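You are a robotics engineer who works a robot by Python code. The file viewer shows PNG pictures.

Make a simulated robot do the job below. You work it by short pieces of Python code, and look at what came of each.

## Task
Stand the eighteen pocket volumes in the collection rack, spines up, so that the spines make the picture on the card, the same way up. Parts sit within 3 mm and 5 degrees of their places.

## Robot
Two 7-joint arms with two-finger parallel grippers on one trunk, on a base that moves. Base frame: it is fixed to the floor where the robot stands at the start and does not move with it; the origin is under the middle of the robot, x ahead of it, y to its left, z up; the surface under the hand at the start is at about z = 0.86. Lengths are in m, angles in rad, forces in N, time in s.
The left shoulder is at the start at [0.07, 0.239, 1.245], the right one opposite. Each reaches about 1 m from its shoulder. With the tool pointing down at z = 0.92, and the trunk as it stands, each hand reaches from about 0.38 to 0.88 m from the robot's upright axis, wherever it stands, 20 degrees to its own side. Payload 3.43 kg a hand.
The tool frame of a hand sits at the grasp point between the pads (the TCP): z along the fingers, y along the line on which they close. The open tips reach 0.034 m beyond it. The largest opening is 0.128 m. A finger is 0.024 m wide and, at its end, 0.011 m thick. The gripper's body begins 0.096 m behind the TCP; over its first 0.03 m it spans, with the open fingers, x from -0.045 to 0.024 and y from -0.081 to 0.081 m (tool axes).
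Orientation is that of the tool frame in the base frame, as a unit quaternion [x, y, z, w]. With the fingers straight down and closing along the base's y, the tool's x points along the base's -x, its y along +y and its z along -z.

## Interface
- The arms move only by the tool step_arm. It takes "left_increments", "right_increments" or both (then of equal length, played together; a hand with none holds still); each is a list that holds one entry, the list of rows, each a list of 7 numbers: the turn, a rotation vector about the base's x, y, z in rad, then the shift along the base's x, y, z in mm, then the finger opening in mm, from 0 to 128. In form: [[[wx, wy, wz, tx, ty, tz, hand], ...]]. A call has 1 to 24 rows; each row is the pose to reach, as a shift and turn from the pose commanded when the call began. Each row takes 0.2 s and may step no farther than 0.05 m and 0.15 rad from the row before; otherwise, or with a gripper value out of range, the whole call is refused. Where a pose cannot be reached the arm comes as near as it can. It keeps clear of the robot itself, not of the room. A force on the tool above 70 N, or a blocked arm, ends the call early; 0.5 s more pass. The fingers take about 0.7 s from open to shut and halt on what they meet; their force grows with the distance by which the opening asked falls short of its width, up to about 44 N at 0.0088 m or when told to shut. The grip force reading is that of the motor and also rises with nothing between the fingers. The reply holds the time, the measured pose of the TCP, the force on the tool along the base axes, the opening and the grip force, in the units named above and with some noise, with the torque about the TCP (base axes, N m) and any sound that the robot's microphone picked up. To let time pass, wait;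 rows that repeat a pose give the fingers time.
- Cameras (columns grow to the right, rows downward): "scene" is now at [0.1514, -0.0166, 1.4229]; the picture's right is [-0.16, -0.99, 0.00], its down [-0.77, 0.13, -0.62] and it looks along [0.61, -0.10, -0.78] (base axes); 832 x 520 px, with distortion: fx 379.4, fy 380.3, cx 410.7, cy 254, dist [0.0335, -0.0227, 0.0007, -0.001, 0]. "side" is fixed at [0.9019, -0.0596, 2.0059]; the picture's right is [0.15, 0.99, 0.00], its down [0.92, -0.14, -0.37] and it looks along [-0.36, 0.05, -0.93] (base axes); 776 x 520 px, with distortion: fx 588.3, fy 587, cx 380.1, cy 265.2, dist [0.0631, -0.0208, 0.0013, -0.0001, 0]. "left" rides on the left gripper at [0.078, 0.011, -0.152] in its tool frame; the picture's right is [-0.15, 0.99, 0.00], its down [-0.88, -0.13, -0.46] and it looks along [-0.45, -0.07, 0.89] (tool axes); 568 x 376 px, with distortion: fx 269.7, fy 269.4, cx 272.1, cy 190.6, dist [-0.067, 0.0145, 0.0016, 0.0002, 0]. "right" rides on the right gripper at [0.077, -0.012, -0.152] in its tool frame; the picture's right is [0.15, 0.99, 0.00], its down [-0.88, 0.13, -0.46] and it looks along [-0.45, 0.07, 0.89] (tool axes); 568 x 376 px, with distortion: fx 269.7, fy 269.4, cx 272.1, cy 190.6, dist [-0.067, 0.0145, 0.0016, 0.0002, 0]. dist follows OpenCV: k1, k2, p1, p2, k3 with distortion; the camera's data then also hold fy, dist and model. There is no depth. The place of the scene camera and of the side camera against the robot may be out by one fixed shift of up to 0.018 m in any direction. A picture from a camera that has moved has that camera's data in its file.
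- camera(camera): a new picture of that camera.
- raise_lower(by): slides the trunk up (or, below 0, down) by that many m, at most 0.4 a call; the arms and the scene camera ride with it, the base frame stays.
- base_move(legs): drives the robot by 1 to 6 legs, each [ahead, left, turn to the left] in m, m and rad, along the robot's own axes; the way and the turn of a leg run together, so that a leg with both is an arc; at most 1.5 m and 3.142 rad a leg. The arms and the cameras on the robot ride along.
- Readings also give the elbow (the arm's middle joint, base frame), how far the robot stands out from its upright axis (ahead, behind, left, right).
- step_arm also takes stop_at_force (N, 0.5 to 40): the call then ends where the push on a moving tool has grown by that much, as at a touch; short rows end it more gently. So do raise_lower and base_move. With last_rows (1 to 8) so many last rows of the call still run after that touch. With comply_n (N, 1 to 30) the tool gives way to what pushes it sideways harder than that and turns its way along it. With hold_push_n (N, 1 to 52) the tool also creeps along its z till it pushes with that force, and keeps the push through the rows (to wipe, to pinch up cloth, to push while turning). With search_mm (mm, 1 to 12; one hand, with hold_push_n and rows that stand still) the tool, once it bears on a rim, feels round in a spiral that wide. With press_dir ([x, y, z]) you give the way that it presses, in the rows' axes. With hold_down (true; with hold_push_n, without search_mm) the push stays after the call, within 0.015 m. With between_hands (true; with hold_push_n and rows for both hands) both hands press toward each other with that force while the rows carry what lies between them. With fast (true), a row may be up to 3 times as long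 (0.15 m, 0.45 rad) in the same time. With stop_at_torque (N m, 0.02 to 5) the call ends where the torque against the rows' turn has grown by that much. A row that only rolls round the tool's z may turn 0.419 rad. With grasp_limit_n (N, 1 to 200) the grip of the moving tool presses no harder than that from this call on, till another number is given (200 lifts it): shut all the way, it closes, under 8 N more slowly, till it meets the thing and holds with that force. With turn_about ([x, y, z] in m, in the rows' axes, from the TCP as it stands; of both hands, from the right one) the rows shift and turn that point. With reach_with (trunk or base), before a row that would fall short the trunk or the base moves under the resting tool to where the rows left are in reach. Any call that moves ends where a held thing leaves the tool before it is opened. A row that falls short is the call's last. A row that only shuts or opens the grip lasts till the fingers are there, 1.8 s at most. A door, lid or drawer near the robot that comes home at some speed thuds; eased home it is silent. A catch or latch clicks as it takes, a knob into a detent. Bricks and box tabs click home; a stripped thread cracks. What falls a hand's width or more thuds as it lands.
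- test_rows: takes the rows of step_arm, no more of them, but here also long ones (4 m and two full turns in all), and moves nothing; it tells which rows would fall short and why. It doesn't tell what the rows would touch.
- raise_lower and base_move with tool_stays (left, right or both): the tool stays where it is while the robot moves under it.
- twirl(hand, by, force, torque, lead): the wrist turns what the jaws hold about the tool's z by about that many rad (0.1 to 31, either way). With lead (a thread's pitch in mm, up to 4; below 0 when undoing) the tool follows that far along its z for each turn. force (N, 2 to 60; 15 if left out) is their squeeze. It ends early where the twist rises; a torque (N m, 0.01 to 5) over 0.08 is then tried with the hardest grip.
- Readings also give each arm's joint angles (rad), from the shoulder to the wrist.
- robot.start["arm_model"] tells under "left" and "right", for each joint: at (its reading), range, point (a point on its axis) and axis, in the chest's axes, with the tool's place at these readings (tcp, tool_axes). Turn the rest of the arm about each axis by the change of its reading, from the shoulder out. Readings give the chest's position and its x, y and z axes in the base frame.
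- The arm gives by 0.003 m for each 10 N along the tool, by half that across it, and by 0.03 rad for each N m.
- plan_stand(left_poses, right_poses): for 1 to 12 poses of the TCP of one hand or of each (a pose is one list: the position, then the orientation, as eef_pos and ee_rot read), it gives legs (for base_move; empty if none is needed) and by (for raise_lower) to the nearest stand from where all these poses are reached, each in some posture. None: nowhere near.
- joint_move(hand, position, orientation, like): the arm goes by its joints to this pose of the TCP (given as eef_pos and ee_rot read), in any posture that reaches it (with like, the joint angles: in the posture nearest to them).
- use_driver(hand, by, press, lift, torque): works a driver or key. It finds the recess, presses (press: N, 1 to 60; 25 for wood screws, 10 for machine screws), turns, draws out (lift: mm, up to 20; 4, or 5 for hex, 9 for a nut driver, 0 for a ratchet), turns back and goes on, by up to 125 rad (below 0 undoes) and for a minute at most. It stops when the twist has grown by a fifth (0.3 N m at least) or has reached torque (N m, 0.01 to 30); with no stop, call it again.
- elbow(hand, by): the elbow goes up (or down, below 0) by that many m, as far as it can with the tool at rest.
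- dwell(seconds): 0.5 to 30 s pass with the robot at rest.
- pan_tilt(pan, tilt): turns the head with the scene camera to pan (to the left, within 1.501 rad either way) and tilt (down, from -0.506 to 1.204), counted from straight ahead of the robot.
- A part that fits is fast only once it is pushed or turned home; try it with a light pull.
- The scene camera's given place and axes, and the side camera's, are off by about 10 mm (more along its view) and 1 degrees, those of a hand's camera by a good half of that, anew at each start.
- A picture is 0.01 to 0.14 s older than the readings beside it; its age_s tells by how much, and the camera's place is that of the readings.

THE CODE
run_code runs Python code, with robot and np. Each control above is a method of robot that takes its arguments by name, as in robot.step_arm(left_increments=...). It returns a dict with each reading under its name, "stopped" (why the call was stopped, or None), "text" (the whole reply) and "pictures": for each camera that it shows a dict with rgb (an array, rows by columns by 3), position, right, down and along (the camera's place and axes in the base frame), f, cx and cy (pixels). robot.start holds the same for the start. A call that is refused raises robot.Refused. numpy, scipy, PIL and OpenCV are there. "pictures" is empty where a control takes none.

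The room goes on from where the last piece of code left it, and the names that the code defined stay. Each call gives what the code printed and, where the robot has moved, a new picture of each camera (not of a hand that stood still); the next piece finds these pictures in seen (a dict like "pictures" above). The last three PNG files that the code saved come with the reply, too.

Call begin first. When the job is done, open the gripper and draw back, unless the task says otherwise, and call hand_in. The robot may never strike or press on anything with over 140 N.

Request:
begin()

```text
The code runs in /workdir/runs/start0.
time: 0.0
left_eef_pos: [0.6245, 0.1158, 1.1697]
left_ee_rot: [0.0, 1.0, 0.001, -0.001]
left_ft_force: [-0.3, 0.0, 0.7]
left_ft_torque: [0.04, -0.02, 0.01]
left_opening: 0.1278
left_grip_force: 0.0
left_joint angles: [1.585, 0.415, -1.133, 1.592, 1.592, -2.012, 1.183]
left_elbow: [0.4736, 0.3886, 1.2644]
right_eef_pos: [0.4713, -0.224, 1.1231]
right_ee_rot: [0.001, 1.0, 0.0, 0.0]
right_ft_force: [0.0, 0.0, 0.1]
right_ft_torque: [0.0, -0.01, -0.04]
right_opening: 0.1278
right_grip_force: 0.0
right_joint angles: [1.854, 0.862, -1.564, 2.199, 1.847, -1.641, 1.347]
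right_elbow: [0.3608, -0.5432, 1.3299]
trunk travel left (down, up): [-0.725, 0.215]
robot x, y, heading: [0.0014, 0.0001, 0.001]
stands out: [0.677, 0.299, 0.468, 0.614]
chest position: [0.0051, -0.0011, 1.2445]
chest axes: [[1.0, 0.0, -0.0043], [0.0, 1.0, 0.0006], [0.0043, -0.0006, 1.0]]
head pan, tilt: [-0.164, 0.895]
at 0 s; pictures: scene, right, left, side
```

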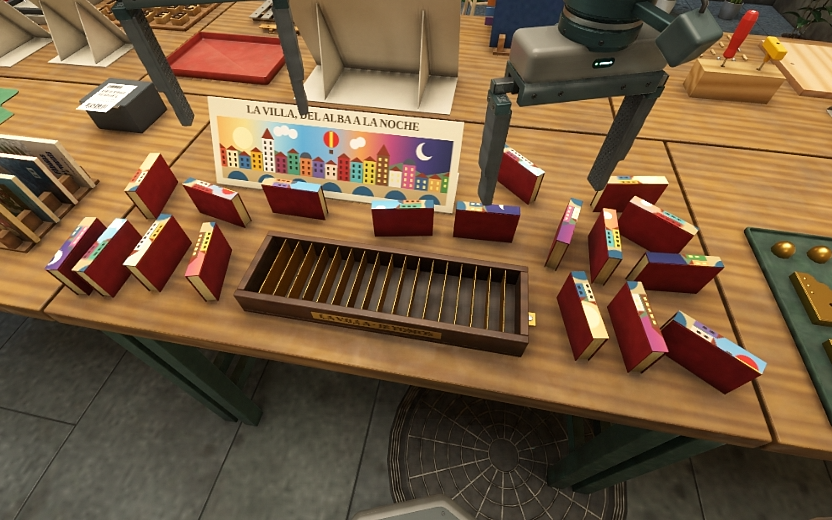

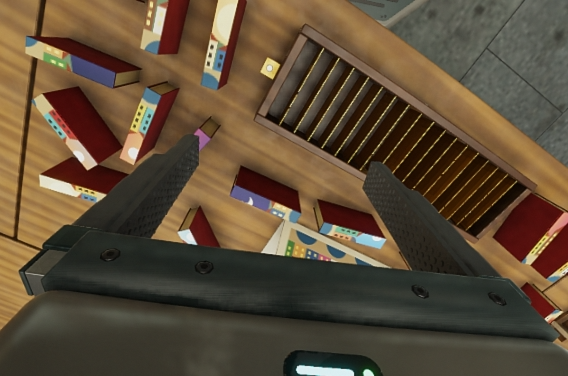

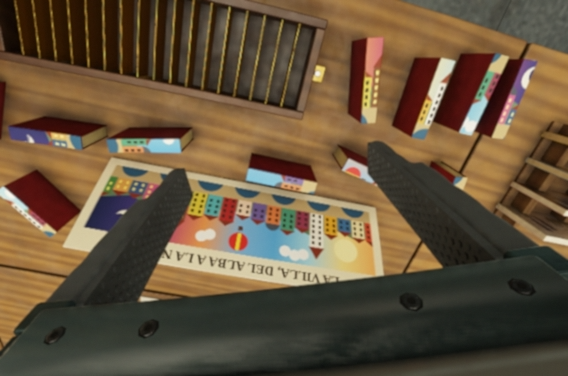

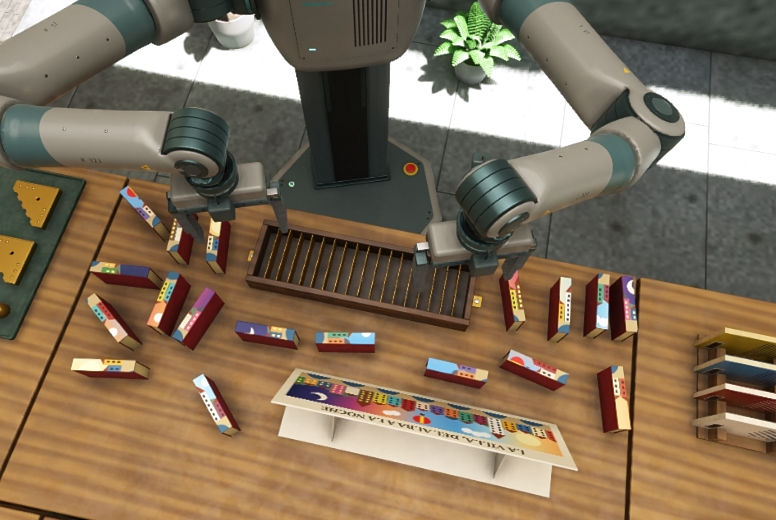

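```python
import cv2, json
from PIL import Image
print(robot.start.keys())
for k,v in robot.start['pictures'].items():
    print(k,{a:(b if a!='rgb' else b.shape) for a,b in v.items()})
print(robot.start['arm_model'])
P0=robot.start['pictures']
def save(img,name,scale=1,box=None):
    if box is not None:
        img=img[box[1]:box[3],box[0]:box[2]]
    if scale!=1:
        img=cv2.resize(img,None,fx=scale,fy=scale,interpolation=cv2.INTER_CUBIC)
    Image.fromarray(np.ascontiguousarray(img).astype(np.uint8)).save(name)
save(P0['scene']['rgb'],'a.png',5,(195,85,475,220))
save(P0['side']['rgb'],'b.png',2.5,(50,170,660,500))
save(P0['scene']['rgb'],'c.png',2)
```

```text
dict_keys(['stopped', 'text', 'time', 'left_eef_pos', 'left_ee_rot', 'left_ft_force', 'left_ft_torque', 'left_opening', 'left_grip_force', 'left_joint angles', 'left_elbow', 'right_eef_pos', 'right_ee_rot', 'right_ft_force', 'right_ft_torque', 'right_opening', 'right_grip_force', 'right_joint angles', 'right_elbow', 'trunk travel left (down, up)', 'robot x, y, heading', 'stands out', 'chest position', 'chest axes', 'head pan, tilt', 'pictures', 'arm_model'])
scene {'position': array([ 0.1514, -0.0166,  1.4229]), 'right': array([-1.627e-01, -9.867e-01,  1.000e-04]), 'down': array([-0.7724,  0.1273, -0.6222]), 'along': array([ 0.6139, -0.1013, -0.7828]), 'f': 379.4, 'cx': 410.7, 'cy': 254.0, 'fy': 380.3, 'dist': array([ 0.0335, -0.0227,  0.0007, -0.001 ,  0.    ]), 'model': 'radial', 'age_s': 0.045, 'rgb': (520, 832, 3)}
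right {'position': array([ 0.3949, -0.2355,  1.2763]), 'right': array([-1.462e-01,  9.892e-01,  3.000e-04]), 'down': array([0.8805, 0.13  , 0.456 ]), 'along': array([ 0.4511,  0.0669, -0.8899]), 'f': 269.7, 'cx': 272.1, 'cy': 190.6, 'fy': 269.4, 'dist': array([-0.067 ,  0.0145,  0.0016,  0.0002,  0.    ]), 'model': 'radial', 'age_s': 0.026, 'rgb': (376, 568, 3)}
left {'position': array([0.5476, 0.1278, 1.3226]), 'right': array([ 1.459e-01,  9.893e-01, -1.000e-04]), 'down': array([ 0.8813, -0.1298,  0.4545]), 'along': array([ 0.4497, -0.0664, -0.8908]), 'f': 269.7, 'cx': 272.1, 'cy': 190.6, 'fy': 269.4, 'dist': array([-0.067 ,  0.0145,  0.0016,  0.0002,  0.    ]), 'model': 'radial', 'age_s': 0.038, 'rgb': (376, 568, 3)}
side {'position': array([ 0.9019, -0.0596,  2.0059]), 'right': array([0.1469, 0.9892, 0.    ]), 'down': array([ 0.9209, -0.1367, -0.3651]), 'along': array([-0.3611,  0.0536, -0.931 ]), 'f': 588.3, 'cx': 380.1, 'cy': 265.2, 'fy': 587.0, 'dist': array([ 0.0631, -0.0208,  0.0013, -0.0001,  0.    ]), 'model': 'radial', 'age_s': 0.057, 'rgb': (520, 776, 3)}
{'left': {'at': [1.58406, 0.41626, -1.13307, 1.59226, 1.59104, -2.01236, 1.18298], 'range': [[-1.15192, 2.96706], [-0.40143, 2.56563], [-2.56563, 2.56563], [0.03491, 2.51327], [-2.86234, 2.86234], [-2.00713, 2.00713], [-3.00197, 3.00197]], 'point': [[0.0646, 0.1641, 0.0005], [0.0646, 0.2402, 0.0005], [0.1822, 0.2922, 0.0025], [0.4681, 0.3864, 0.0213], [0.5347, 0.3089, 0.0685], [0.6123, 0.1174, 0.167], [0.6127, 0.1174, 0.112]], 'axis': [[0.0, -1.0, 0.0006], [-0.0175, 0.0006, 0.9998], [-0.9145, -0.4043, -0.0158], [0.1872, -0.3883, -0.9023], [-0.339, 0.8366, -0.4304], [-0.9256, -0.3785, -0.0068], [-0.0075, 0.0005, 1.0]], 'slides': [False, False, False, False, False, False, False], 'tcp': [0.6141, 0.1173, -0.069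], 'tool_axes': [[-1.0, -0.0004, -0.0075], [-0.0003, 1.0, -0.0005], [0.0075, -0.0005, -1.0]]}, 'right': {'at': [1.85284, 0.86307, -1.56364, 2.19929, 1.84621, -1.64061, 1.34739], 'range': [[-1.15192, 2.96706], [-0.40143, 2.56563], [-2.56563, 2.56563], [0.03491, 2.51327], [-2.86234, 2.86234], [-2.00713, 2.00713], [-3.00197, 3.00197]], 'point': [[0.0646, -0.1625, 0.0007], [0.0646, -0.2387, 0.0008], [0.1448, -0.3363, 0.0245], [0.3555, -0.5429, 0.0869], [0.4098, -0.4457, 0.1036], [0.4604, -0.2231, 0.1197], [0.4609, -0.2231, 0.0647]], 'axis': [[0.0, -1.0, 0.0006], [0.2825, -0.0006, -0.9593], [0.6237, -0.7597, 0.1841], [-0.2876, -0.004, 0.9577], [0.2213, 0.9727, 0.0705], [0.9749, -0.2224, 0.0079], [0.0079, -0.0011, -1.0]], 'slides': [False, False, False, False, False, False, False], 'tcp': [0.4623, -0.2233, -0.1163], 'tool_axes': [[-1.0, 0.0008, -0.0079], [0.0008, 1.0, -0.0011], [0.0079, -0.0011, -1.0]]}}
at 0 s; pictures: a.png, b.png, c.png
```

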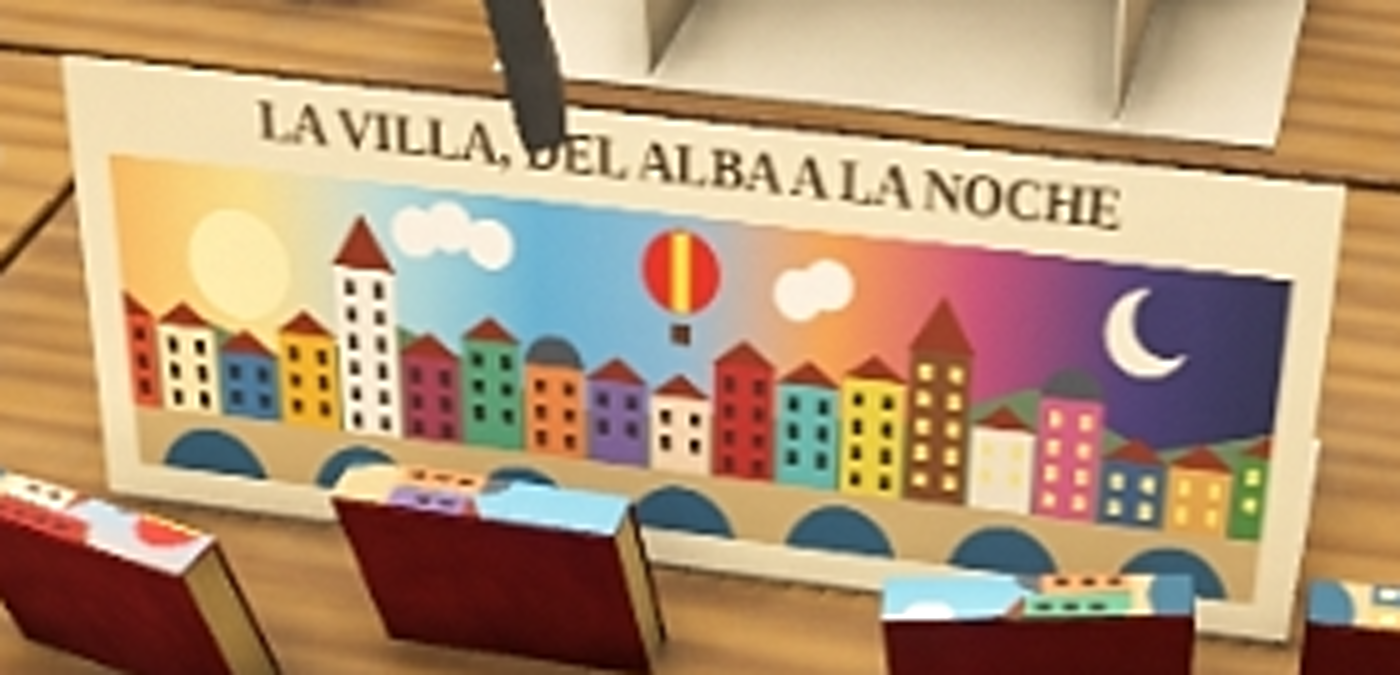

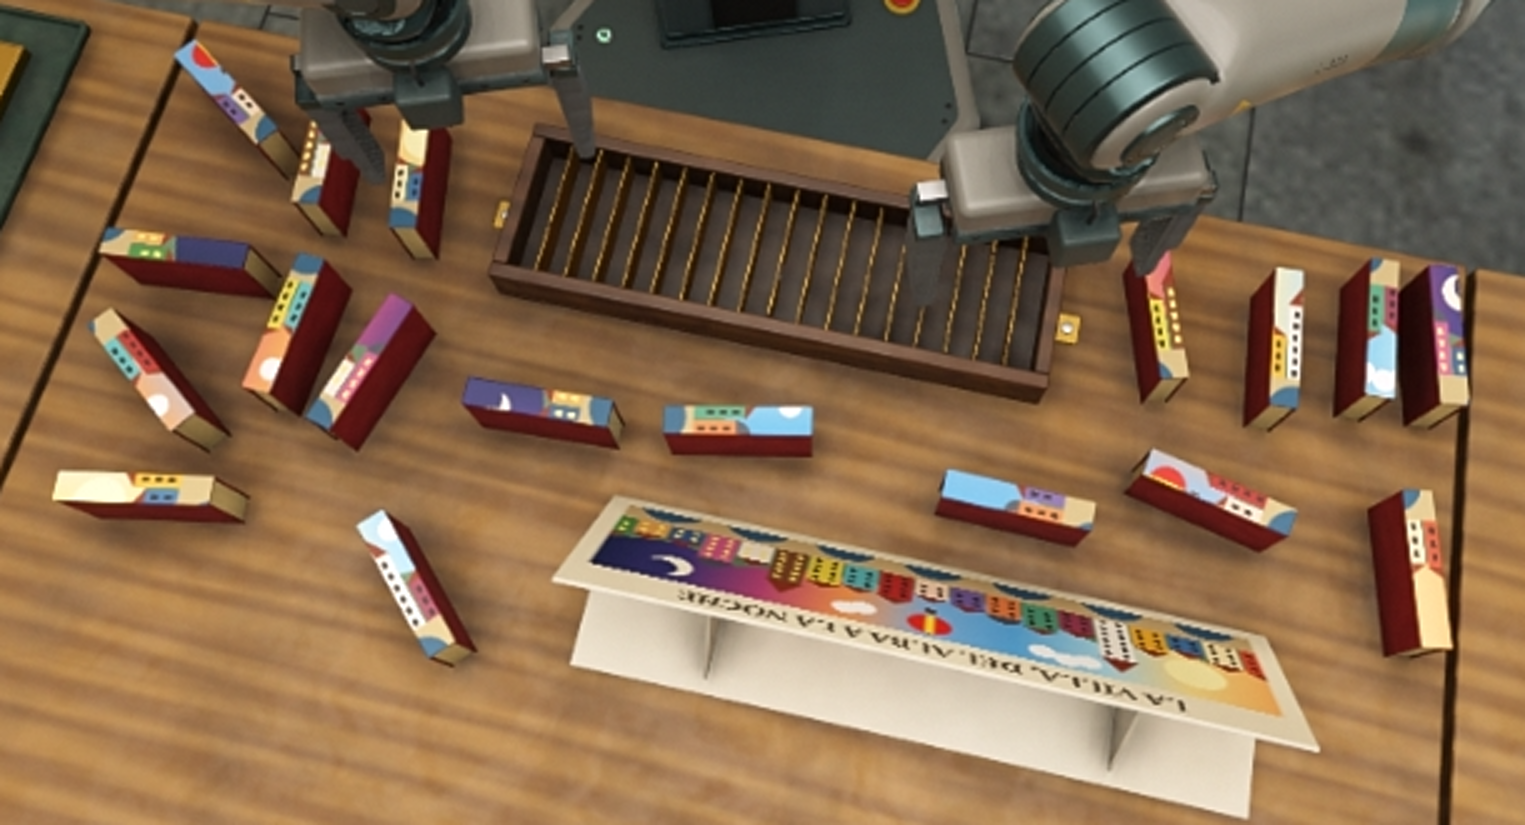

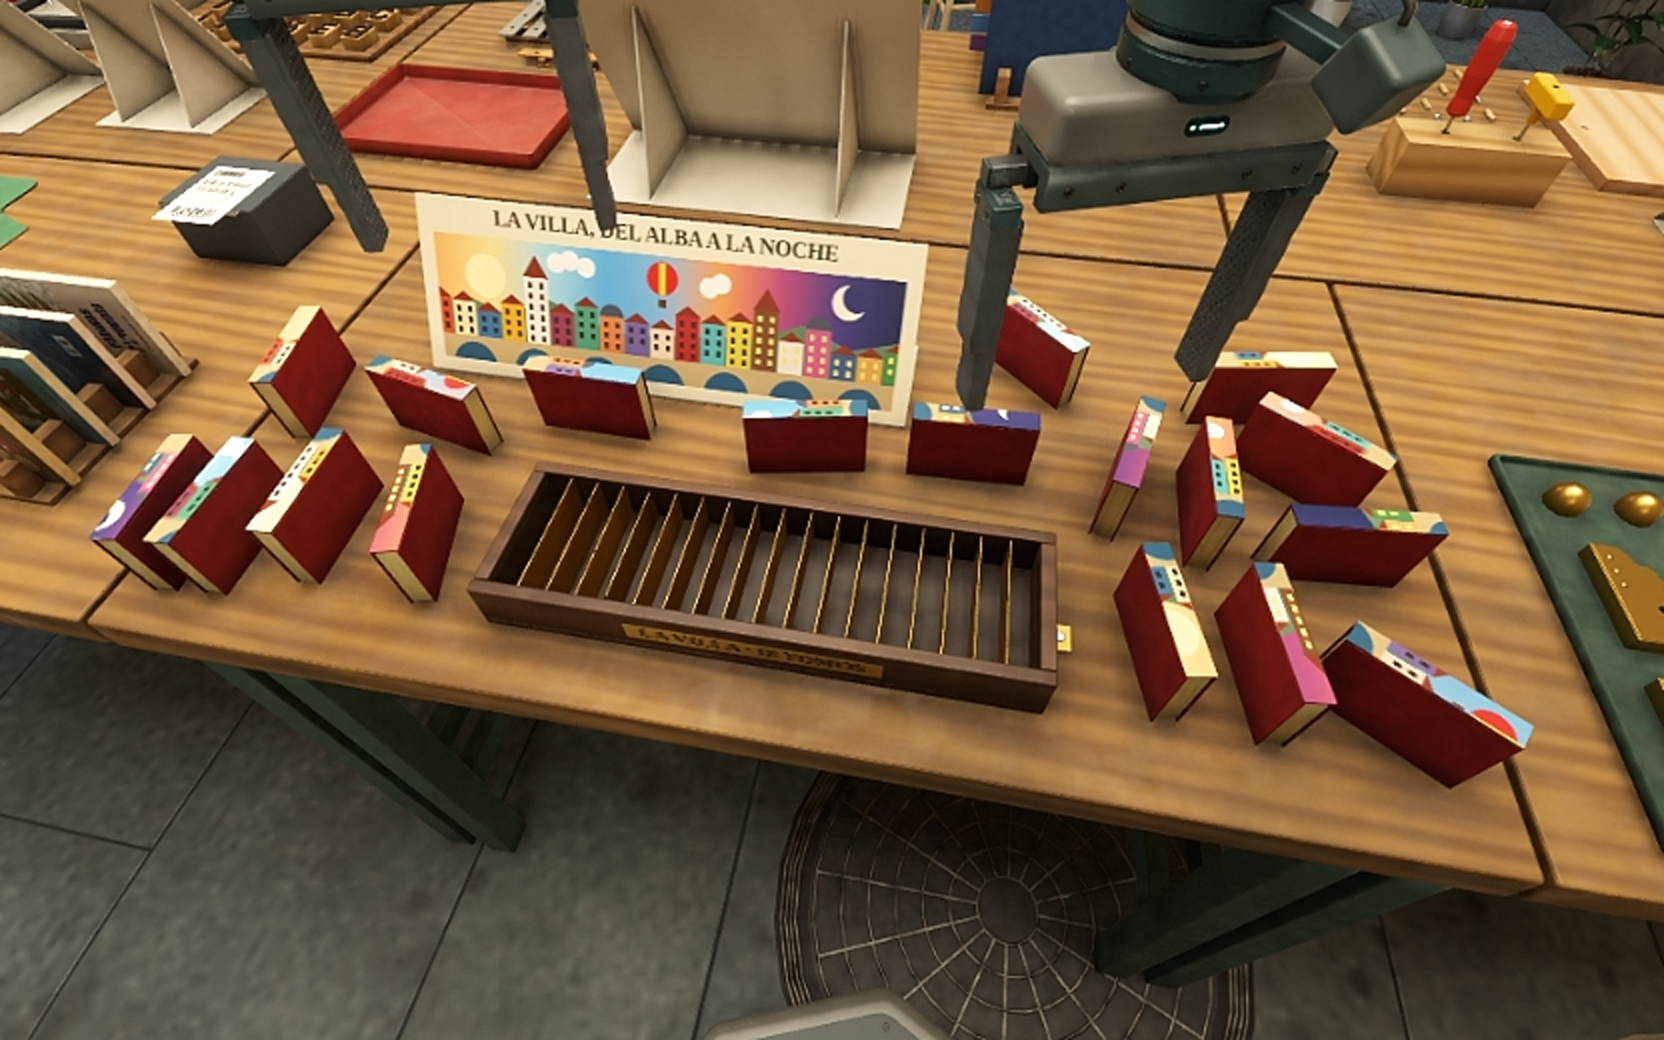

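```python
from scipy.spatial.transform import Rotation as Rot
from scipy.optimize import least_squares
def Kof(c): return np.array([[c['f'],0,c['cx']],[0,c['fy'],c['cy']],[0,0,1.]])
def Rof(c):
    R=np.array([c['right'],c['down'],c['along']]).T
    u,s,vt=np.linalg.svd(R); return u@vt
def ray(c,uv):
    p=cv2.undistortPoints(np.array(uv,float).reshape(-1,1,2),Kof(c),np.array(c['dist'],float)).reshape(-1,2)
    d=np.c_[p,np.ones(len(p))]@Rof(c).T
    return d/np.linalg.norm(d,axis=1,keepdims=True)
def onz(c,uv,z):
    d=ray(c,uv); o=np.array(c['position'])
    return o+d*((z-o[2])/d[:,2])[:,None]
def proj(c,X):
    X=np.array(X,float).reshape(-1,3)
    Y=(X-np.array(c['position']))@Rof(c)
    x=Y[:,0]/Y[:,2]; y=Y[:,1]/Y[:,2]
    k1,k2,p1,p2,k3=c['dist']; r2=x*x+y*y
    f=1+k1*r2+k2*r2*r2+k3*r2**3
    xd=x*f+2*p1*x*y+p2*(r2+2*x*x); yd=y*f+p1*(r2+2*y*y)+2*p2*x*y
    return np.c_[c['f']*xd+c['cx'],c['fy']*yd+c['cy']]
def tri(obs):
    A=np.zeros((3,3));b=np.zeros(3)
    for c,uv in obs:
        d=ray(c,[uv])[0]; M=np.eye(3)-np.outer(d,d); A+=M; b+=M@np.array(c['position'])
    X=np.linalg.solve(A,b)
    return X,[float(np.linalg.norm(proj(c,X)[0]-uv)) for c,uv in obs]
np.set_printoptions(precision=4,suppress=True,linewidth=160)
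sc=lambda x,y:(x/2-.25,y/2-.25)
sd=lambda x,y:(50+x/2.5-.3,170+y/2.5-.3)
pts={'rack near-left top':(sc(469,586),sd(1073,229)),
'rack far-left top':(sc(537,465),sd(1047,388)),
'rack far-right top':(sc(1057,533),sd(489,274)),
'rack near-right top':(sc(1057,686),sd(535,123)),
'b7 top near-left':(sc(741,418),sd(812,406)),
'b7 top near-right':(sc(868,416),sd(664,405)),
'b7 top far-right':(sc(867,400),sd(664,433)),
'b7 top far-left':(sc(744,402),sd(812,434)),
'tab right':(sc(1063,636),sd(505,214)),
'card top-left':(sc(415,193),sd(1319,751)),
'card top-right':(sc(928,244),sd(553,580)),
'card bot-right':(sc(905,426),sd(615,495)),
}
for k,(a,b) in pts.items():
    print(k,*tri([(P0['scene'],a),(P0['side'],b)]))
```

```text
rack near-left top [0.5057 0.1956 0.9325] [0.34486849729008234, 0.2420782929178388]
rack far-left top [0.6277 0.1528 0.9274] [1.7474523366885644, 1.5063575042945168]
rack far-right top [ 0.4777 -0.2597  0.9368] [0.28901389453363774, 0.23393464679267031]
rack near-right top [ 0.3533 -0.2146  0.9357] [0.1737519326056618, 0.11689852720435208]
b7 top near-left [ 0.6246 -0.0264  0.9589] [1.3774854688646354, 1.2922398689219268]
b7 top near-right [ 0.6083 -0.1339  0.9599] [0.9393186628802934, 0.8919155893629872]
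b7 top far-right [ 0.6288 -0.1367  0.9591] [0.6217756724929538, 0.6064341073633539]
b7 top far-left [ 0.645  -0.0302  0.9579] [0.8934798195904952, 0.8617670121119645]
tab right [ 0.4103 -0.2512  0.8932] [0.05667470448903983, 0.04271541159520656]
card top-left [0.9049 0.2526 1.0314] [2.5854022386219917, 2.8778860685654433]
card top-right [ 0.735  -0.2108  1.0377] [1.0487874631409, 1.160759163242748]
card bot-right [ 0.654 -0.183  0.894] [0.705613930257392, 0.728357929016199]
at 0 s; pictures: none, as the robot has not moved
```

```python
import time, pickle
print({k:v for k,v in robot.start.items() if k not in('pictures','arm_model','text')})
last={k:v for k,v in robot.start.items()}
def upd(r):
    for k,v in r.items():
        if k!='pictures': last[k]=v
    return r
def pose(h):
    return np.array(last[h+'_eef_pos'],float),Rot.from_quat(last[h+'_ee_rot'])
R0=Rot.from_quat([0,1,0,0])
def down(yaw_deg,tilt_deg=0):
    # yaw 0: closing along base y, camera on robot side. tilt about tool y
    return Rot.from_euler('z',yaw_deg,degrees=True)*R0*Rot.from_euler('y',tilt_deg,degrees=True)
def yawof(R):
    y=R.apply([0,1,0]); return np.degrees(np.arctan2(-y[0],y[1]))
grip={'left':128.,'right':128.}
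def mkrows(dp,dr,op,vstep=0.03,wstep=0.12,nmin=1,smooth=True):
    n=max(nmin,int(np.ceil(np.linalg.norm(dp)/vstep)),int(np.ceil(np.linalg.norm(dr)/wstep)))
    return [[*(dr*(i+1)/n),*(dp*1000*(i+1)/n),op] for i in range(n)]
def test(h,p,R):
    p0,Rc=pose(h)
    dr=(R*Rc.inv()).as_rotvec(); dp=np.array(p)-p0
    rows=mkrows(dp,dr,grip[h],0.05,0.15)
    if len(rows)>24: rows=[[*(dr*(i+1)/24),*(dp*1000*(i+1)/24),grip[h]] for i in range(24)]
    r=robot.test_rows(**{h+'_increments':[[list(map(float,x)) for x in rows]]})
    return r
r=test('left',[0.5,0.3,1.08],down(0)); print(r)
r=robot.camera(camera='left'); print({k:v for k,v in r.items() if k not in('pictures',)})
```

```text
{'stopped': None, 'time': 0.0, 'left_eef_pos': [0.6245, 0.1158, 1.1697], 'left_ee_rot': [0.0, 1.0, 0.001, -0.001], 'left_ft_force': [-0.3, 0.0, 0.7], 'left_ft_torque': [0.04, -0.02, 0.01], 'left_opening': 0.1278, 'left_grip_force': 0.0, 'left_joint angles': [1.585, 0.415, -1.133, 1.592, 1.592, -2.012, 1.183], 'left_elbow': [0.4736, 0.3886, 1.2644], 'right_eef_pos': [0.4713, -0.224, 1.1231], 'right_ee_rot': [0.001, 1.0, 0.0, 0.0], 'right_ft_force': [0.0, 0.0, 0.1], 'right_ft_torque': [0.0, -0.01, -0.04], 'right_opening': 0.1278, 'right_grip_force': 0.0, 'right_joint angles': [1.854, 0.862, -1.564, 2.199, 1.847, -1.641, 1.347], 'right_elbow': [0.3608, -0.5432, 1.3299], 'trunk travel left (down, up)': [-0.725, 0.215], 'robot x, y, heading': [0.0014, 0.0001, 0.001], 'stands out': [0.677, 0.299, 0.468, 0.614], 'chest position': [0.0051, -0.0011, 1.2445], 'chest axes': [[1.0, 0.0, -0.0043], [0.0, 1.0, 0.0006], [0.0043, -0.0006, 1.0]], 'head pan, tilt': [-0.164, 0.895]}
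{'stopped': None, 'text': 'every row is in reach', 'every row is in reach': '', 'pictures': {}}
{'stopped': None, 'text': 'taken', 'taken': ''}
at 0 s; pictures: scene, side
```

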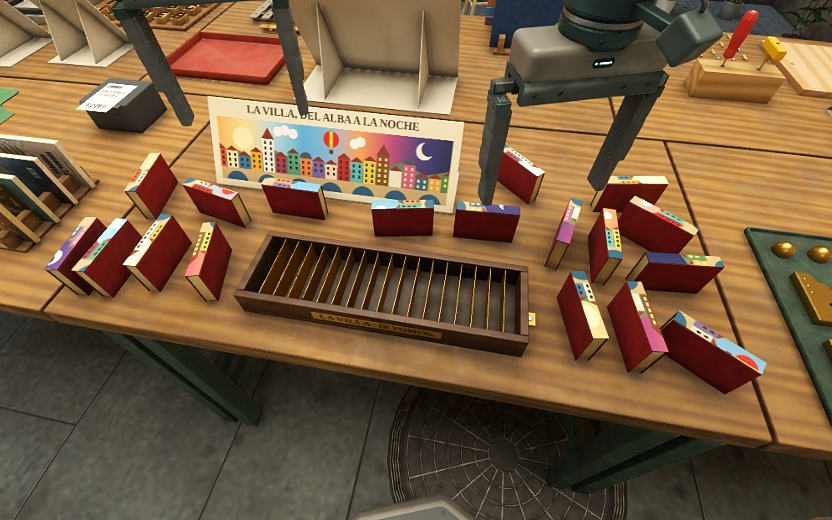

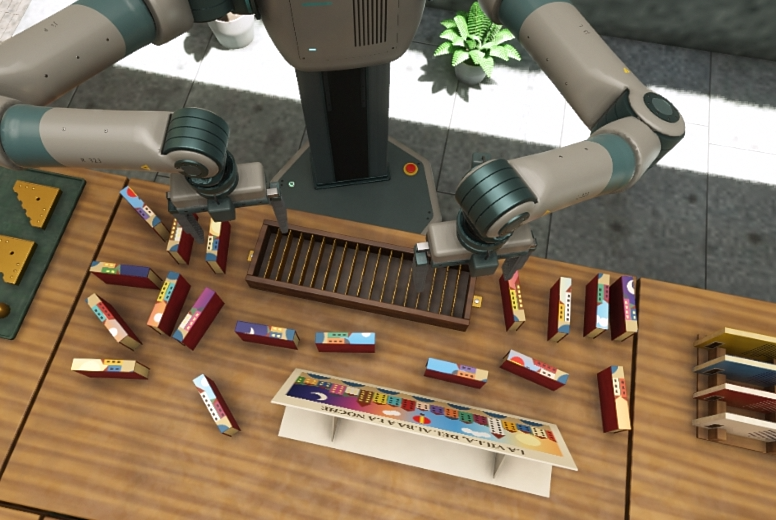

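```python
# (bottom end = arches, top end = sky) of each spine in b.png
ends={1:((1417,492),(1437,650)),2:((404,226),(417,100)),3:((212,491),(56,486)),4:((1283,405),(1290,270)),5:((444,650),(372,517)),
6:((1385,261),(1381,397)),7:((664,419),(812,420)),8:((1095,518),(944,486)),9:((266,134),(186,48)),10:((1293,522),(1147,465)),
11:((101,316),(180,419)),12:((309,256),(256,389)),13:((1175,378),(1153,240)),14:((306,202),(330,80)),15:((317,421),(400,300)),
16:((1455,404),(1445,266)),17:((615,414),(465,390)),18:((104,240),(248,255))}
rough={}
for k,(a,b) in ends.items():
    A,B=onz(P0['side'],[sd(*a),sd(*b)],0.959)
    c=(A+B)/2; d=B-A
    rough[k]=(c,np.degrees(np.arctan2(d[1],d[0])))
    print(k,c,round(rough[k][1],1),round(np.linalg.norm(d),4))
AM=robot.start['arm_model']
def fk(h,q,chest=None,links=False):
    m=AM[h]; T=np.eye(4); pts=[]
    for a0,p,ax,qi in zip(m['at'],m['point'],m['axis'],q):
        p=np.array(p);ax=np.array(ax)/np.linalg.norm(ax)
        pts.append(T[:3,:3]@p+T[:3,3])
        R=Rot.from_rotvec(ax*(qi-a0)).as_matrix()
        S=np.eye(4);S[:3,:3]=R;S[:3,3]=p-R@p
        T=T@S
    cp=np.array(last['chest position']) if chest is None else np.array(chest)
    CA=np.array(last['chest axes']).T
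    p=cp+CA@(T[:3,:3]@np.array(m['tcp'])+T[:3,3])
    R=Rot.from_matrix(CA@T[:3,:3]@np.array(m['tool_axes']).T)
    if links: return p,R,[cp+CA@x for x in pts]
    return p,R
for h in('left','right'):
    p,R=fk(h,last[h+'_joint angles']); print(p,R.as_quat())
```

```text
1 [0.8012 0.377  0.959 ] -10.2 0.1078
2 [ 0.3848 -0.309   0.959 ] 172.1 0.1075
3 [ 0.6117 -0.5111  0.959 ] -100.9 0.1088
4 [0.6227 0.3267 0.959 ] 162.2 0.1062
5 [ 0.7071 -0.3247  0.959 ] -155.2 0.1087
6 [0.6264 0.3983 0.959 ] -18.0 0.1073
7 [ 0.6265 -0.0835  0.959 ] 81.1 0.1077
8 [0.7155 0.1071 0.959 ] -110.4 0.1085
9 [ 0.3018 -0.4487  0.959 ] -144.5 0.105
10 [0.7296 0.2489 0.959 ] -120.5 0.1067
11 [ 0.5215 -0.5094  0.959 ] 33.3 0.1052
12 [ 0.5016 -0.4074  0.959 ] -21.8 0.1066
13 [0.5878 0.2425 0.959 ] 175.3 0.1092
14 [ 0.3555 -0.3786  0.959 ] 168.6 0.1053
15 [ 0.5398 -0.3531  0.959 ] 143.5 0.1049
16 [0.6378 0.4451 0.959 ] 166.5 0.1072
17 [ 0.592  -0.2248  0.959 ] -107.9 0.1119
18 [ 0.4306 -0.4852  0.959 ] 75.1 0.1091
[0.6187 0.1154 1.1735] [ 0.0005  1.     -0.0003  0.0017]
[ 0.4669 -0.2241  1.1264] [-0.0002  1.     -0.0006  0.0018]
at 0 s; pictures: none, as the robot has not moved
```

```python
print('plant',onz(P0['side'],[(470,75),(232,35)],0.0),'base front',onz(P0['scene'],[(360,512),(438,497),(470,518)],0.2))
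print('legs',onz(P0['scene'],[(255,425),(225,422),(550,488),(580,492)],0.0))
r=upd(robot.raise_lower(by=0.10)); print(r['text'])
th=-0.356
u=np.array([np.cos(th),np.sin(th)]); v=np.array([-np.sin(th),np.cos(th)])
tgt=0.02*u+0.125*v
# arc leg: way and turn run together
print(tgt)
r=upd(robot.base_move(legs=[[0,0,th],[0.02,0.125,0]])); print(r['text'])
```

```text
plant [[-0.6648  0.5514  0.    ]
 [-1.0166 -0.4141  0.    ]] base front [[ 0.2714  0.0994  0.2   ]
 [ 0.27   -0.1117  0.2   ]
 [ 0.211  -0.1854  0.2   ]]
legs [[ 0.6032  0.461   0.    ]
 [ 0.6312  0.5653  0.    ]
 [ 0.2556 -0.4855  0.    ]
 [ 0.2301 -0.5753  0.    ]]
time: 1.7
left_eef_pos: [0.6241, 0.1167, 1.2696]
left_ee_rot: [0.0, 1.0, 0.002, -0.001]
left_ft_force: [0.5, 0.2, -0.6]
left_ft_torque: [0.02, 0.02, 0.02]
left_opening: 0.1278
left_grip_force: 0.1
left_joint angles: [1.587, 0.417, -1.138, 1.593, 1.593, -2.011, 1.185]
left_elbow: [0.4711, 0.3873, 1.3645]
right_eef_pos: [0.4708, -0.2247, 1.2234]
right_ee_rot: [0.002, 1.0, 0.0, 0.0]
right_ft_force: [0.1, 0.4, 0.6]
right_ft_torque: [0.0, 0.02, 0.01]
right_opening: 0.1278
right_grip_force: 0.1
right_joint angles: [1.855, 0.862, -1.567, 2.199, 1.847, -1.639, 1.347]
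right_elbow: [0.3599, -0.545, 1.4286]
trunk travel left (down, up): [-0.825, 0.115]
robot x, y, heading: [0.0014, 0.0001, 0.001]
stands out: [0.676, 0.299, 0.468, 0.614]
chest position: [0.0053, -0.0011, 1.3445]
chest axes: [[1.0, 0.0, -0.0039], [0.0, 1.0, 0.0005], [0.0039, -0.0005, 1.0]]
head pan, tilt: [-0.164, 0.895]
[0.0623 0.1102]
time: 4.9
left_eef_pos: [0.6861, -0.0014, 1.2691]
left_ee_rot: [0.179, 0.984, 0.001, -0.001]
left_ft_force: [-0.7, -1.4, 0.4]
left_ft_torque: [-0.01, 0.01, 0.02]
left_opening: 0.1278
left_grip_force: 0.0
left_joint angles: [1.588, 0.417, -1.136, 1.592, 1.595, -2.011, 1.183]
left_elbow: [0.6427, 0.3023, 1.3658]
right_eef_pos: [0.4266, -0.2676, 1.2233]
right_ee_rot: [0.178, 0.984, 0.001, -0.001]
right_ft_force: [-0.3, 0.3, 0.5]
right_ft_torque: [0.0, -0.03, 0.02]
right_opening: 0.1278
right_grip_force: 0.0
right_joint angles: [1.857, 0.862, -1.567, 2.199, 1.848, -1.639, 1.347]
right_elbow: [0.2086, -0.5255, 1.4306]
trunk travel left (down, up): [-0.824, 0.116]
robot x, y, heading: [0.0638, 0.1111, -0.358]
stands out: [0.677, 0.299, 0.467, 0.615]
chest position: [0.0661, 0.1054, 1.3454]
chest axes: [[0.9364, -0.3509, -0.0042], [0.3509, 0.9364, 0.0015], [0.0034, -0.0028, 1.0]]
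head pan, tilt: [-0.164, 0.895]
at 5 s; pictures: scene, right, left, side
```

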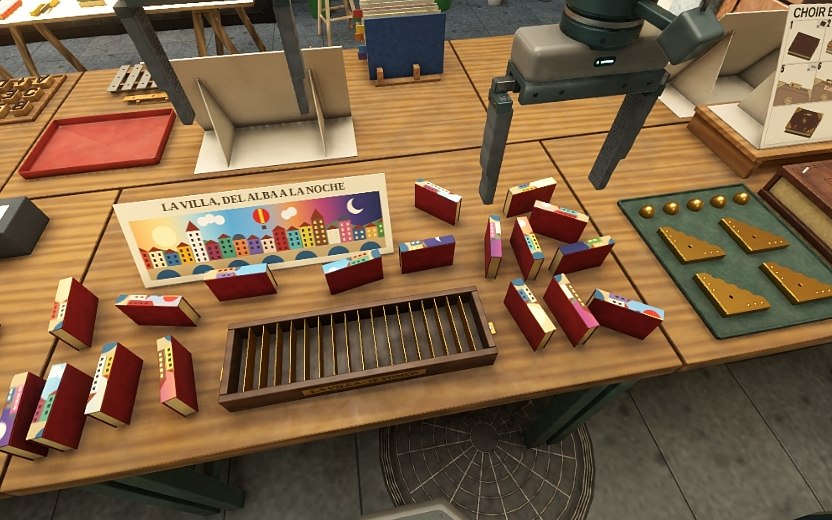

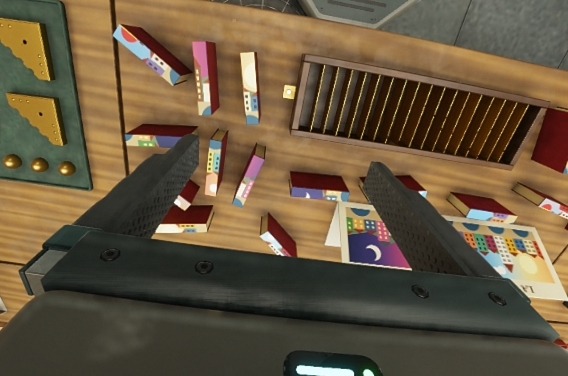

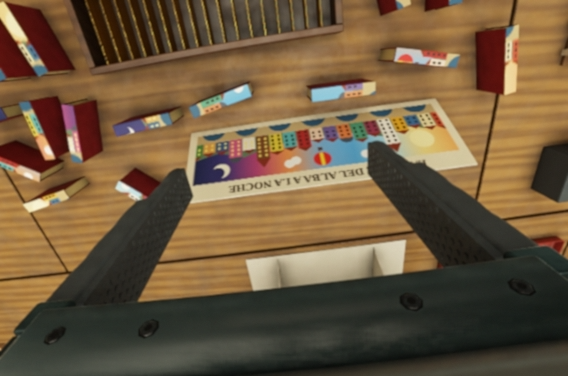

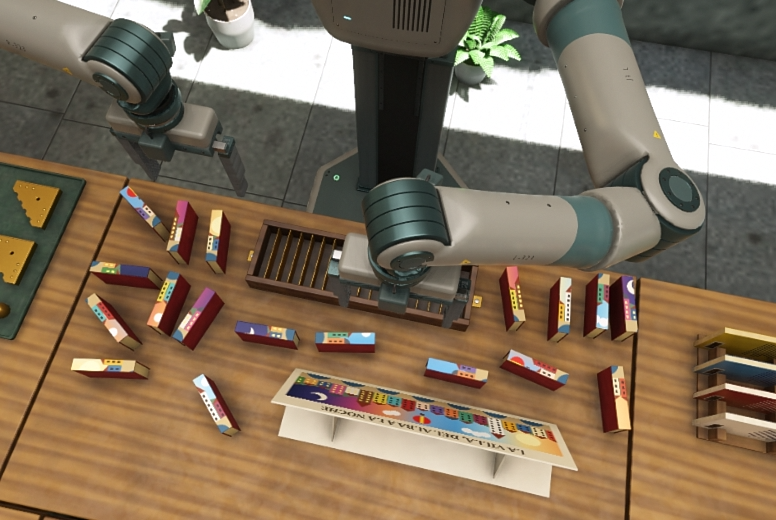

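```python
O=np.array([0.0623,0.1102,0]); RT=Rot.from_euler('z',th)
def W(p): return O+RT.apply(p)
def T(p): return RT.inv().apply(np.array(p)-O)
def dn(yaw,tilt=0,roll=0): return RT*down(yaw,tilt)*Rot.from_euler('x',roll,degrees=True)
def tyaw(R): return yawof(RT.inv()*R)
def step(h,rows,**kw):
    rows=[list(map(float,x)) for x in rows]
    r=upd(robot.step_arm(**{h+'_increments':[rows]},**kw))
    if r['stopped']: print('STOPPED',h,r['stopped'])
    return r
yawc={'left':0.,'right':0.}   # unwrapped yaw
def curyaw(h):
    y=tyaw(pose(h)[1]); y=y+360*np.round((yawc[h]-y)/360); yawc[h]=y; return y
def go(h,pT,yaw,tilt=0,roll=0,op=None,v=0.035,w=0.13,hold=1,**kw):
    "straight move in table frame, with unwrapped yaw"
    if op is not None: grip[h]=float(op)
    p1=W(pT)
    p0,Rc=pose(h); y0=curyaw(h)
    e0=(dn(y0).inv()*Rc).as_rotvec(); e1=(dn(yaw).inv()*dn(yaw,tilt,roll)).as_rotvec()
    ang=np.hypot(np.radians(yaw-y0),np.linalg.norm(e1-e0))
    n=max(1,int(np.ceil(np.linalg.norm(p1-p0)/v)),int(np.ceil(ang/w)))
    ss=[(i+1)/n for i in range(n)]
    if n>=4: ss=[ (0.5/n)]+[(i+1.5)/n for i in range(n-1)]+[1.0]
    ss+= [1.0]*hold
    path=[(p0+(p1-p0)*s,dn(y0+(yaw-y0)*s)*Rot.from_rotvec(e0+(e1-e0)*s),y0+(yaw-y0)*s) for s in ss]
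    pb,Rb=p0,Rc
    nch=int(np.ceil(len(path)/20)); per=int(np.ceil(len(path)/nch))
    for i in range(0,len(path),per):
        ch=path[i:i+per]
        rows=[[*(R*Rb.inv()).as_rotvec(),*((p-pb)*1000),grip[h]] for p,R,_ in ch]
        r=step(h,rows,**kw)
        pb,Rb,yawc[h]=ch[-1]
        if r['stopped']: break
    pe,Re=pose(h)
    err=np.linalg.norm(pe-p1); er=np.degrees((Re*dn(yaw,tilt,roll).inv()).magnitude())
    if (err>0.003 or er>1.5) and not r['stopped']: print('OFF',h,T(pe),round(err,4),round(er,2),r['text'][:300])
    return r
def st(h):
    p,R=pose(h); print(h,'T',T(p),'yaw %.2f'%curyaw(h),'zaxis',RT.inv().apply(R.apply([0,0,1])),'q',last[h+'_joint angles'],'F',last[h+'_ft_force'],'op',last[h+'_opening'],last[h+'_grip_force'])
def snap(cam):
    r=robot.camera(camera=cam); return r['pictures'][cam]
for k in rough: print(k,T(rough[k][0]),round(rough[k][1]-np.degrees(th),1))
r=go('right',[0.42,-0.42,1.18],0); st('right'); print(r['text']); print(r['pictures'].keys())
r=go('left',[0.52,0.10,1.12],0); st('left')
views=[]
views.append(('left',snap('left'),pose('left')))
```

```text
1 [0.5996 0.5076 0.959 ] 10.2
2 [ 0.4483 -0.2805  0.959 ] 192.5
3 [ 0.7315 -0.3908  0.959 ] -80.5
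4 [0.4498 0.3982 0.959 ] 182.6
5 [ 0.756  -0.1828  0.959 ] -134.8
6 [0.4283 0.4666 0.959 ] 2.4
7 [0.5964 0.0151 0.959 ] 101.5
8 [0.6133 0.2247 0.959 ] -90.0
9 [ 0.4192 -0.4404  0.959 ] -124.1
10 [0.5771 0.3626 0.959 ] -100.1
11 [ 0.6464 -0.4207  0.959 ] 53.7
12 [ 0.5922 -0.3321  0.959 ] -1.4
13 [0.4464 0.3072 0.959 ] 195.7
14 [ 0.4452 -0.356   0.959 ] 189.0
15 [ 0.609  -0.2678  0.959 ] 163.9
16 [0.4227 0.5144 0.959 ] 186.9
17 [ 0.6132 -0.1294  0.959 ] -87.5
18 [ 0.5527 -0.4297  0.959 ] 95.5
OFF right [ 0.4167 -0.4193  1.1815] 0.0037 0.2 time: 7.6
left_eef_pos: [0.6878, -0.0021, 1.2693]
left_ee_rot: [0.179, 0.984, 0.001, -0.001]
left_ft_force: [-0.4, 0.9, 0.7]
left_ft_torque: [-0.01, 0.01, 0.01]
left_opening: 0.1278
left_grip_force: 0.0
left_joint angles: [1.587, 0.417, -1.138, 1.59, 1.593, -2.011, 1.18]
left_elbow: [0.641, 0.3065, 
right T [ 0.4167 -0.4193  1.1815] yaw -0.11 zaxis [-0.0023  0.0016 -1.    ] q [1.766, 1.384, -1.546, 2.265, 1.737, -1.712, 0.895] F [0.5, -0.8, 0.3] op 0.1278 0.1
time: 7.6
left_eef_pos: [0.6878, -0.0021, 1.2693]
left_ee_rot: [0.179, 0.984, 0.001, -0.001]
left_ft_force: [-0.4, 0.9, 0.7]
left_ft_torque: [-0.01, 0.01, 0.01]
left_opening: 0.1278
left_grip_force: 0.0
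left_joint angles: [1.587, 0.417, -1.138, 1.59, 1.593, -2.011, 1.18]
left_elbow: [0.641, 0.3065, 1.3633]
right_eef_pos: [0.3067, -0.428, 1.1815]
right_ee_rot: [0.178, 0.984, 0.001, -0.001]
right_ft_force: [0.5, -0.8, 0.3]
right_ft_torque: [0.03, 0.02, -0.01]
right_opening: 0.1278
right_grip_force: 0.1
right_joint angles: [1.766, 1.384, -1.546, 2.265, 1.737, -1.712, 0.895]
right_elbow: [0.0002, -0.5705, 1.3655]
right joints allow a turn about the tool's z of: [2.094, -3.84]
trunk travel left (down, up): [-0.824, 0.116]
robot x, y, heading: [0.0638, 0.1111, -0.358]
stands out: [0.677, 0.299, 0.467, 0.73]
chest position: [0.0656, 0.1058, 1.3454]
chest axes: [[0.9365, -0.3507, -0.0037], [0.3507, 0.9365, 0.0012], [0.0031, -0.0025, 1.0]]
head pan, tilt: [-0.164, 0.895]
dict_keys([])
OFF left [0.5182 0.102  1.1221] 0.0034 0.28 time: 10.4
left_eef_pos: [0.5836, 0.0252, 1.1221]
left_ee_rot: [0.179, 0.984, 0.001, -0.001]
left_ft_force: [0.0, -0.2, 0.0]
left_ft_torque: [-0.01, 0.0, 0.0]
left_opening: 0.1278
left_grip_force: 0.1
left_joint angles: [1.545, 0.552, -1.489, 2.037, 1.58, -1.642, 1.485]
left_elbow: [0.639, 0.362, 1.
left T [0.5182 0.102  1.1221] yaw -0.22 zaxis [-0.0023  0.0016 -1.    ] q [1.545, 0.552, -1.489, 2.037, 1.58, -1.642, 1.485] F [0.0, -0.2, 0.0] op 0.1278 0.1
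at 10 s; pictures: scene, right, left, side
```

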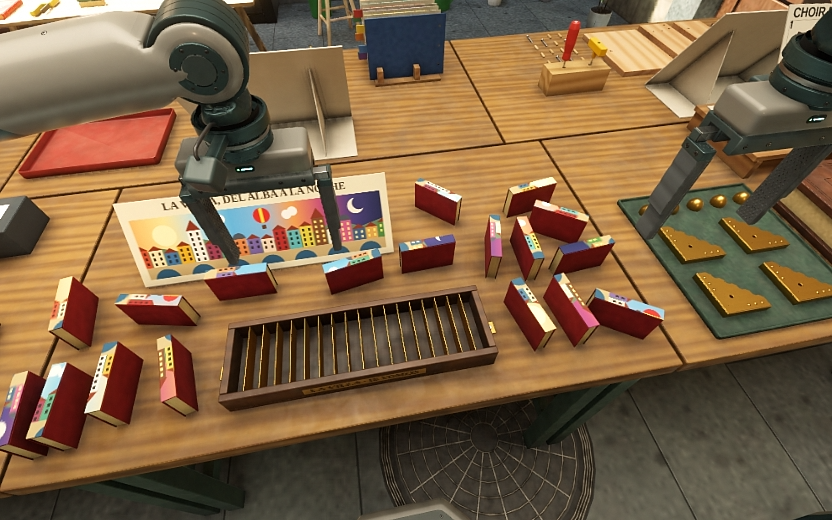

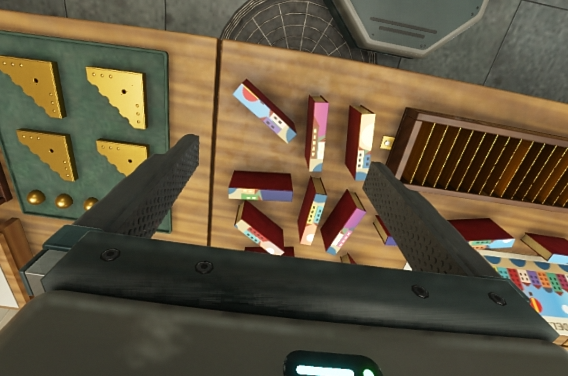

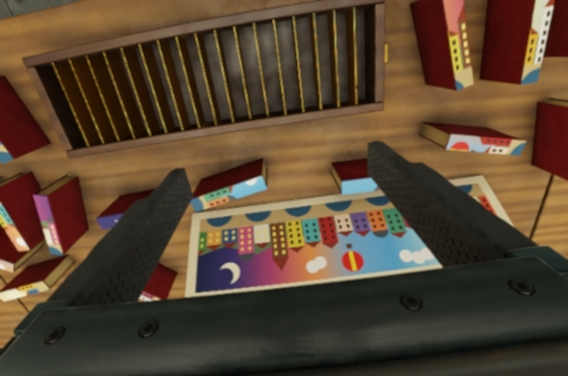

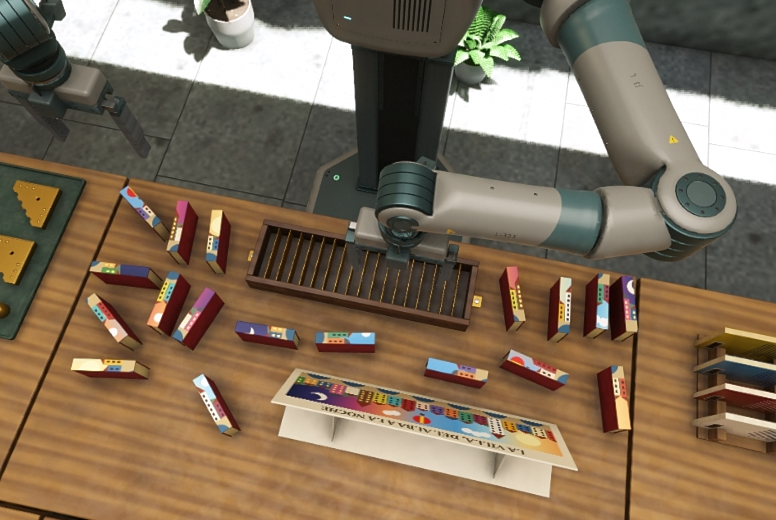

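```python
for i in range(5):
    r=upd(robot.dwell(seconds=0.5)); c=snap('left')
    print(r['time'],T(pose('left')[0]),last['left_ee_rot'],T(c['position']),c['along'],T(pose('right')[0]),last['left_ft_force'])
for d in ([2,0,0],[0,-2,0],[0,0,-2],[-1,0,0],[0,1,0],[0,0.5,0],[0,-0.5,0]):
    p0=T(pose('left')[0])
    step('left',[[0,0,0,*RT.apply(d),128]]*2)
    print(d,(T(pose('left')[0])-p0)*1000)
```

```text
10.9 [0.5179 0.1022 1.122 ] [0.179, 0.984, 0.001, -0.001] [0.442  0.1138 1.2727] [ 0.3972 -0.2183 -0.8914] [ 0.4165 -0.4192  1.1816] [-0.3, 0.3, 0.1]
11.4 [0.5179 0.1022 1.1219] [0.179, 0.984, 0.001, -0.001] [0.442  0.1138 1.2726] [ 0.397  -0.2182 -0.8915] [ 0.4165 -0.4192  1.1816] [-0.2, 0.2, -0.1]
11.9 [0.5179 0.1022 1.1219] [0.179, 0.984, 0.001, -0.001] [0.442  0.1138 1.2726] [ 0.3971 -0.2182 -0.8915] [ 0.4165 -0.4192  1.1816] [-1.1, 0.1, -0.3]
12.4 [0.5179 0.1022 1.122 ] [0.179, 0.984, 0.001, -0.001] [0.442  0.1137 1.2727] [ 0.3971 -0.2183 -0.8915] [ 0.4165 -0.4192  1.1816] [-0.3, -0.6, 0.4]
13.0 [0.5179 0.1022 1.122 ] [0.179, 0.984, 0.001, -0.001] [0.442  0.1137 1.2727] [ 0.3971 -0.2183 -0.8915] [ 0.4165 -0.4192  1.1816] [-0.4, -0.2, 0.1]
[2, 0, 0] [ 3.4284 -0.3255  0.1   ]
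[0, -2, 0] [-1.0466 -1.7761 -1.2   ]
[0, 0, -2] [-1.0046  0.6933 -0.8   ]
[-1, 0, 0] [-0.5384  0.0132  0.    ]
[0, 1, 0] [ 0.1959 -1.1007  0.6   ]
[0, 0.5, 0] [0. 0. 0.]
[0, -0.5, 0] [-0.0349  0.0937  0.    ]
at 17 s; pictures: scene, side
```

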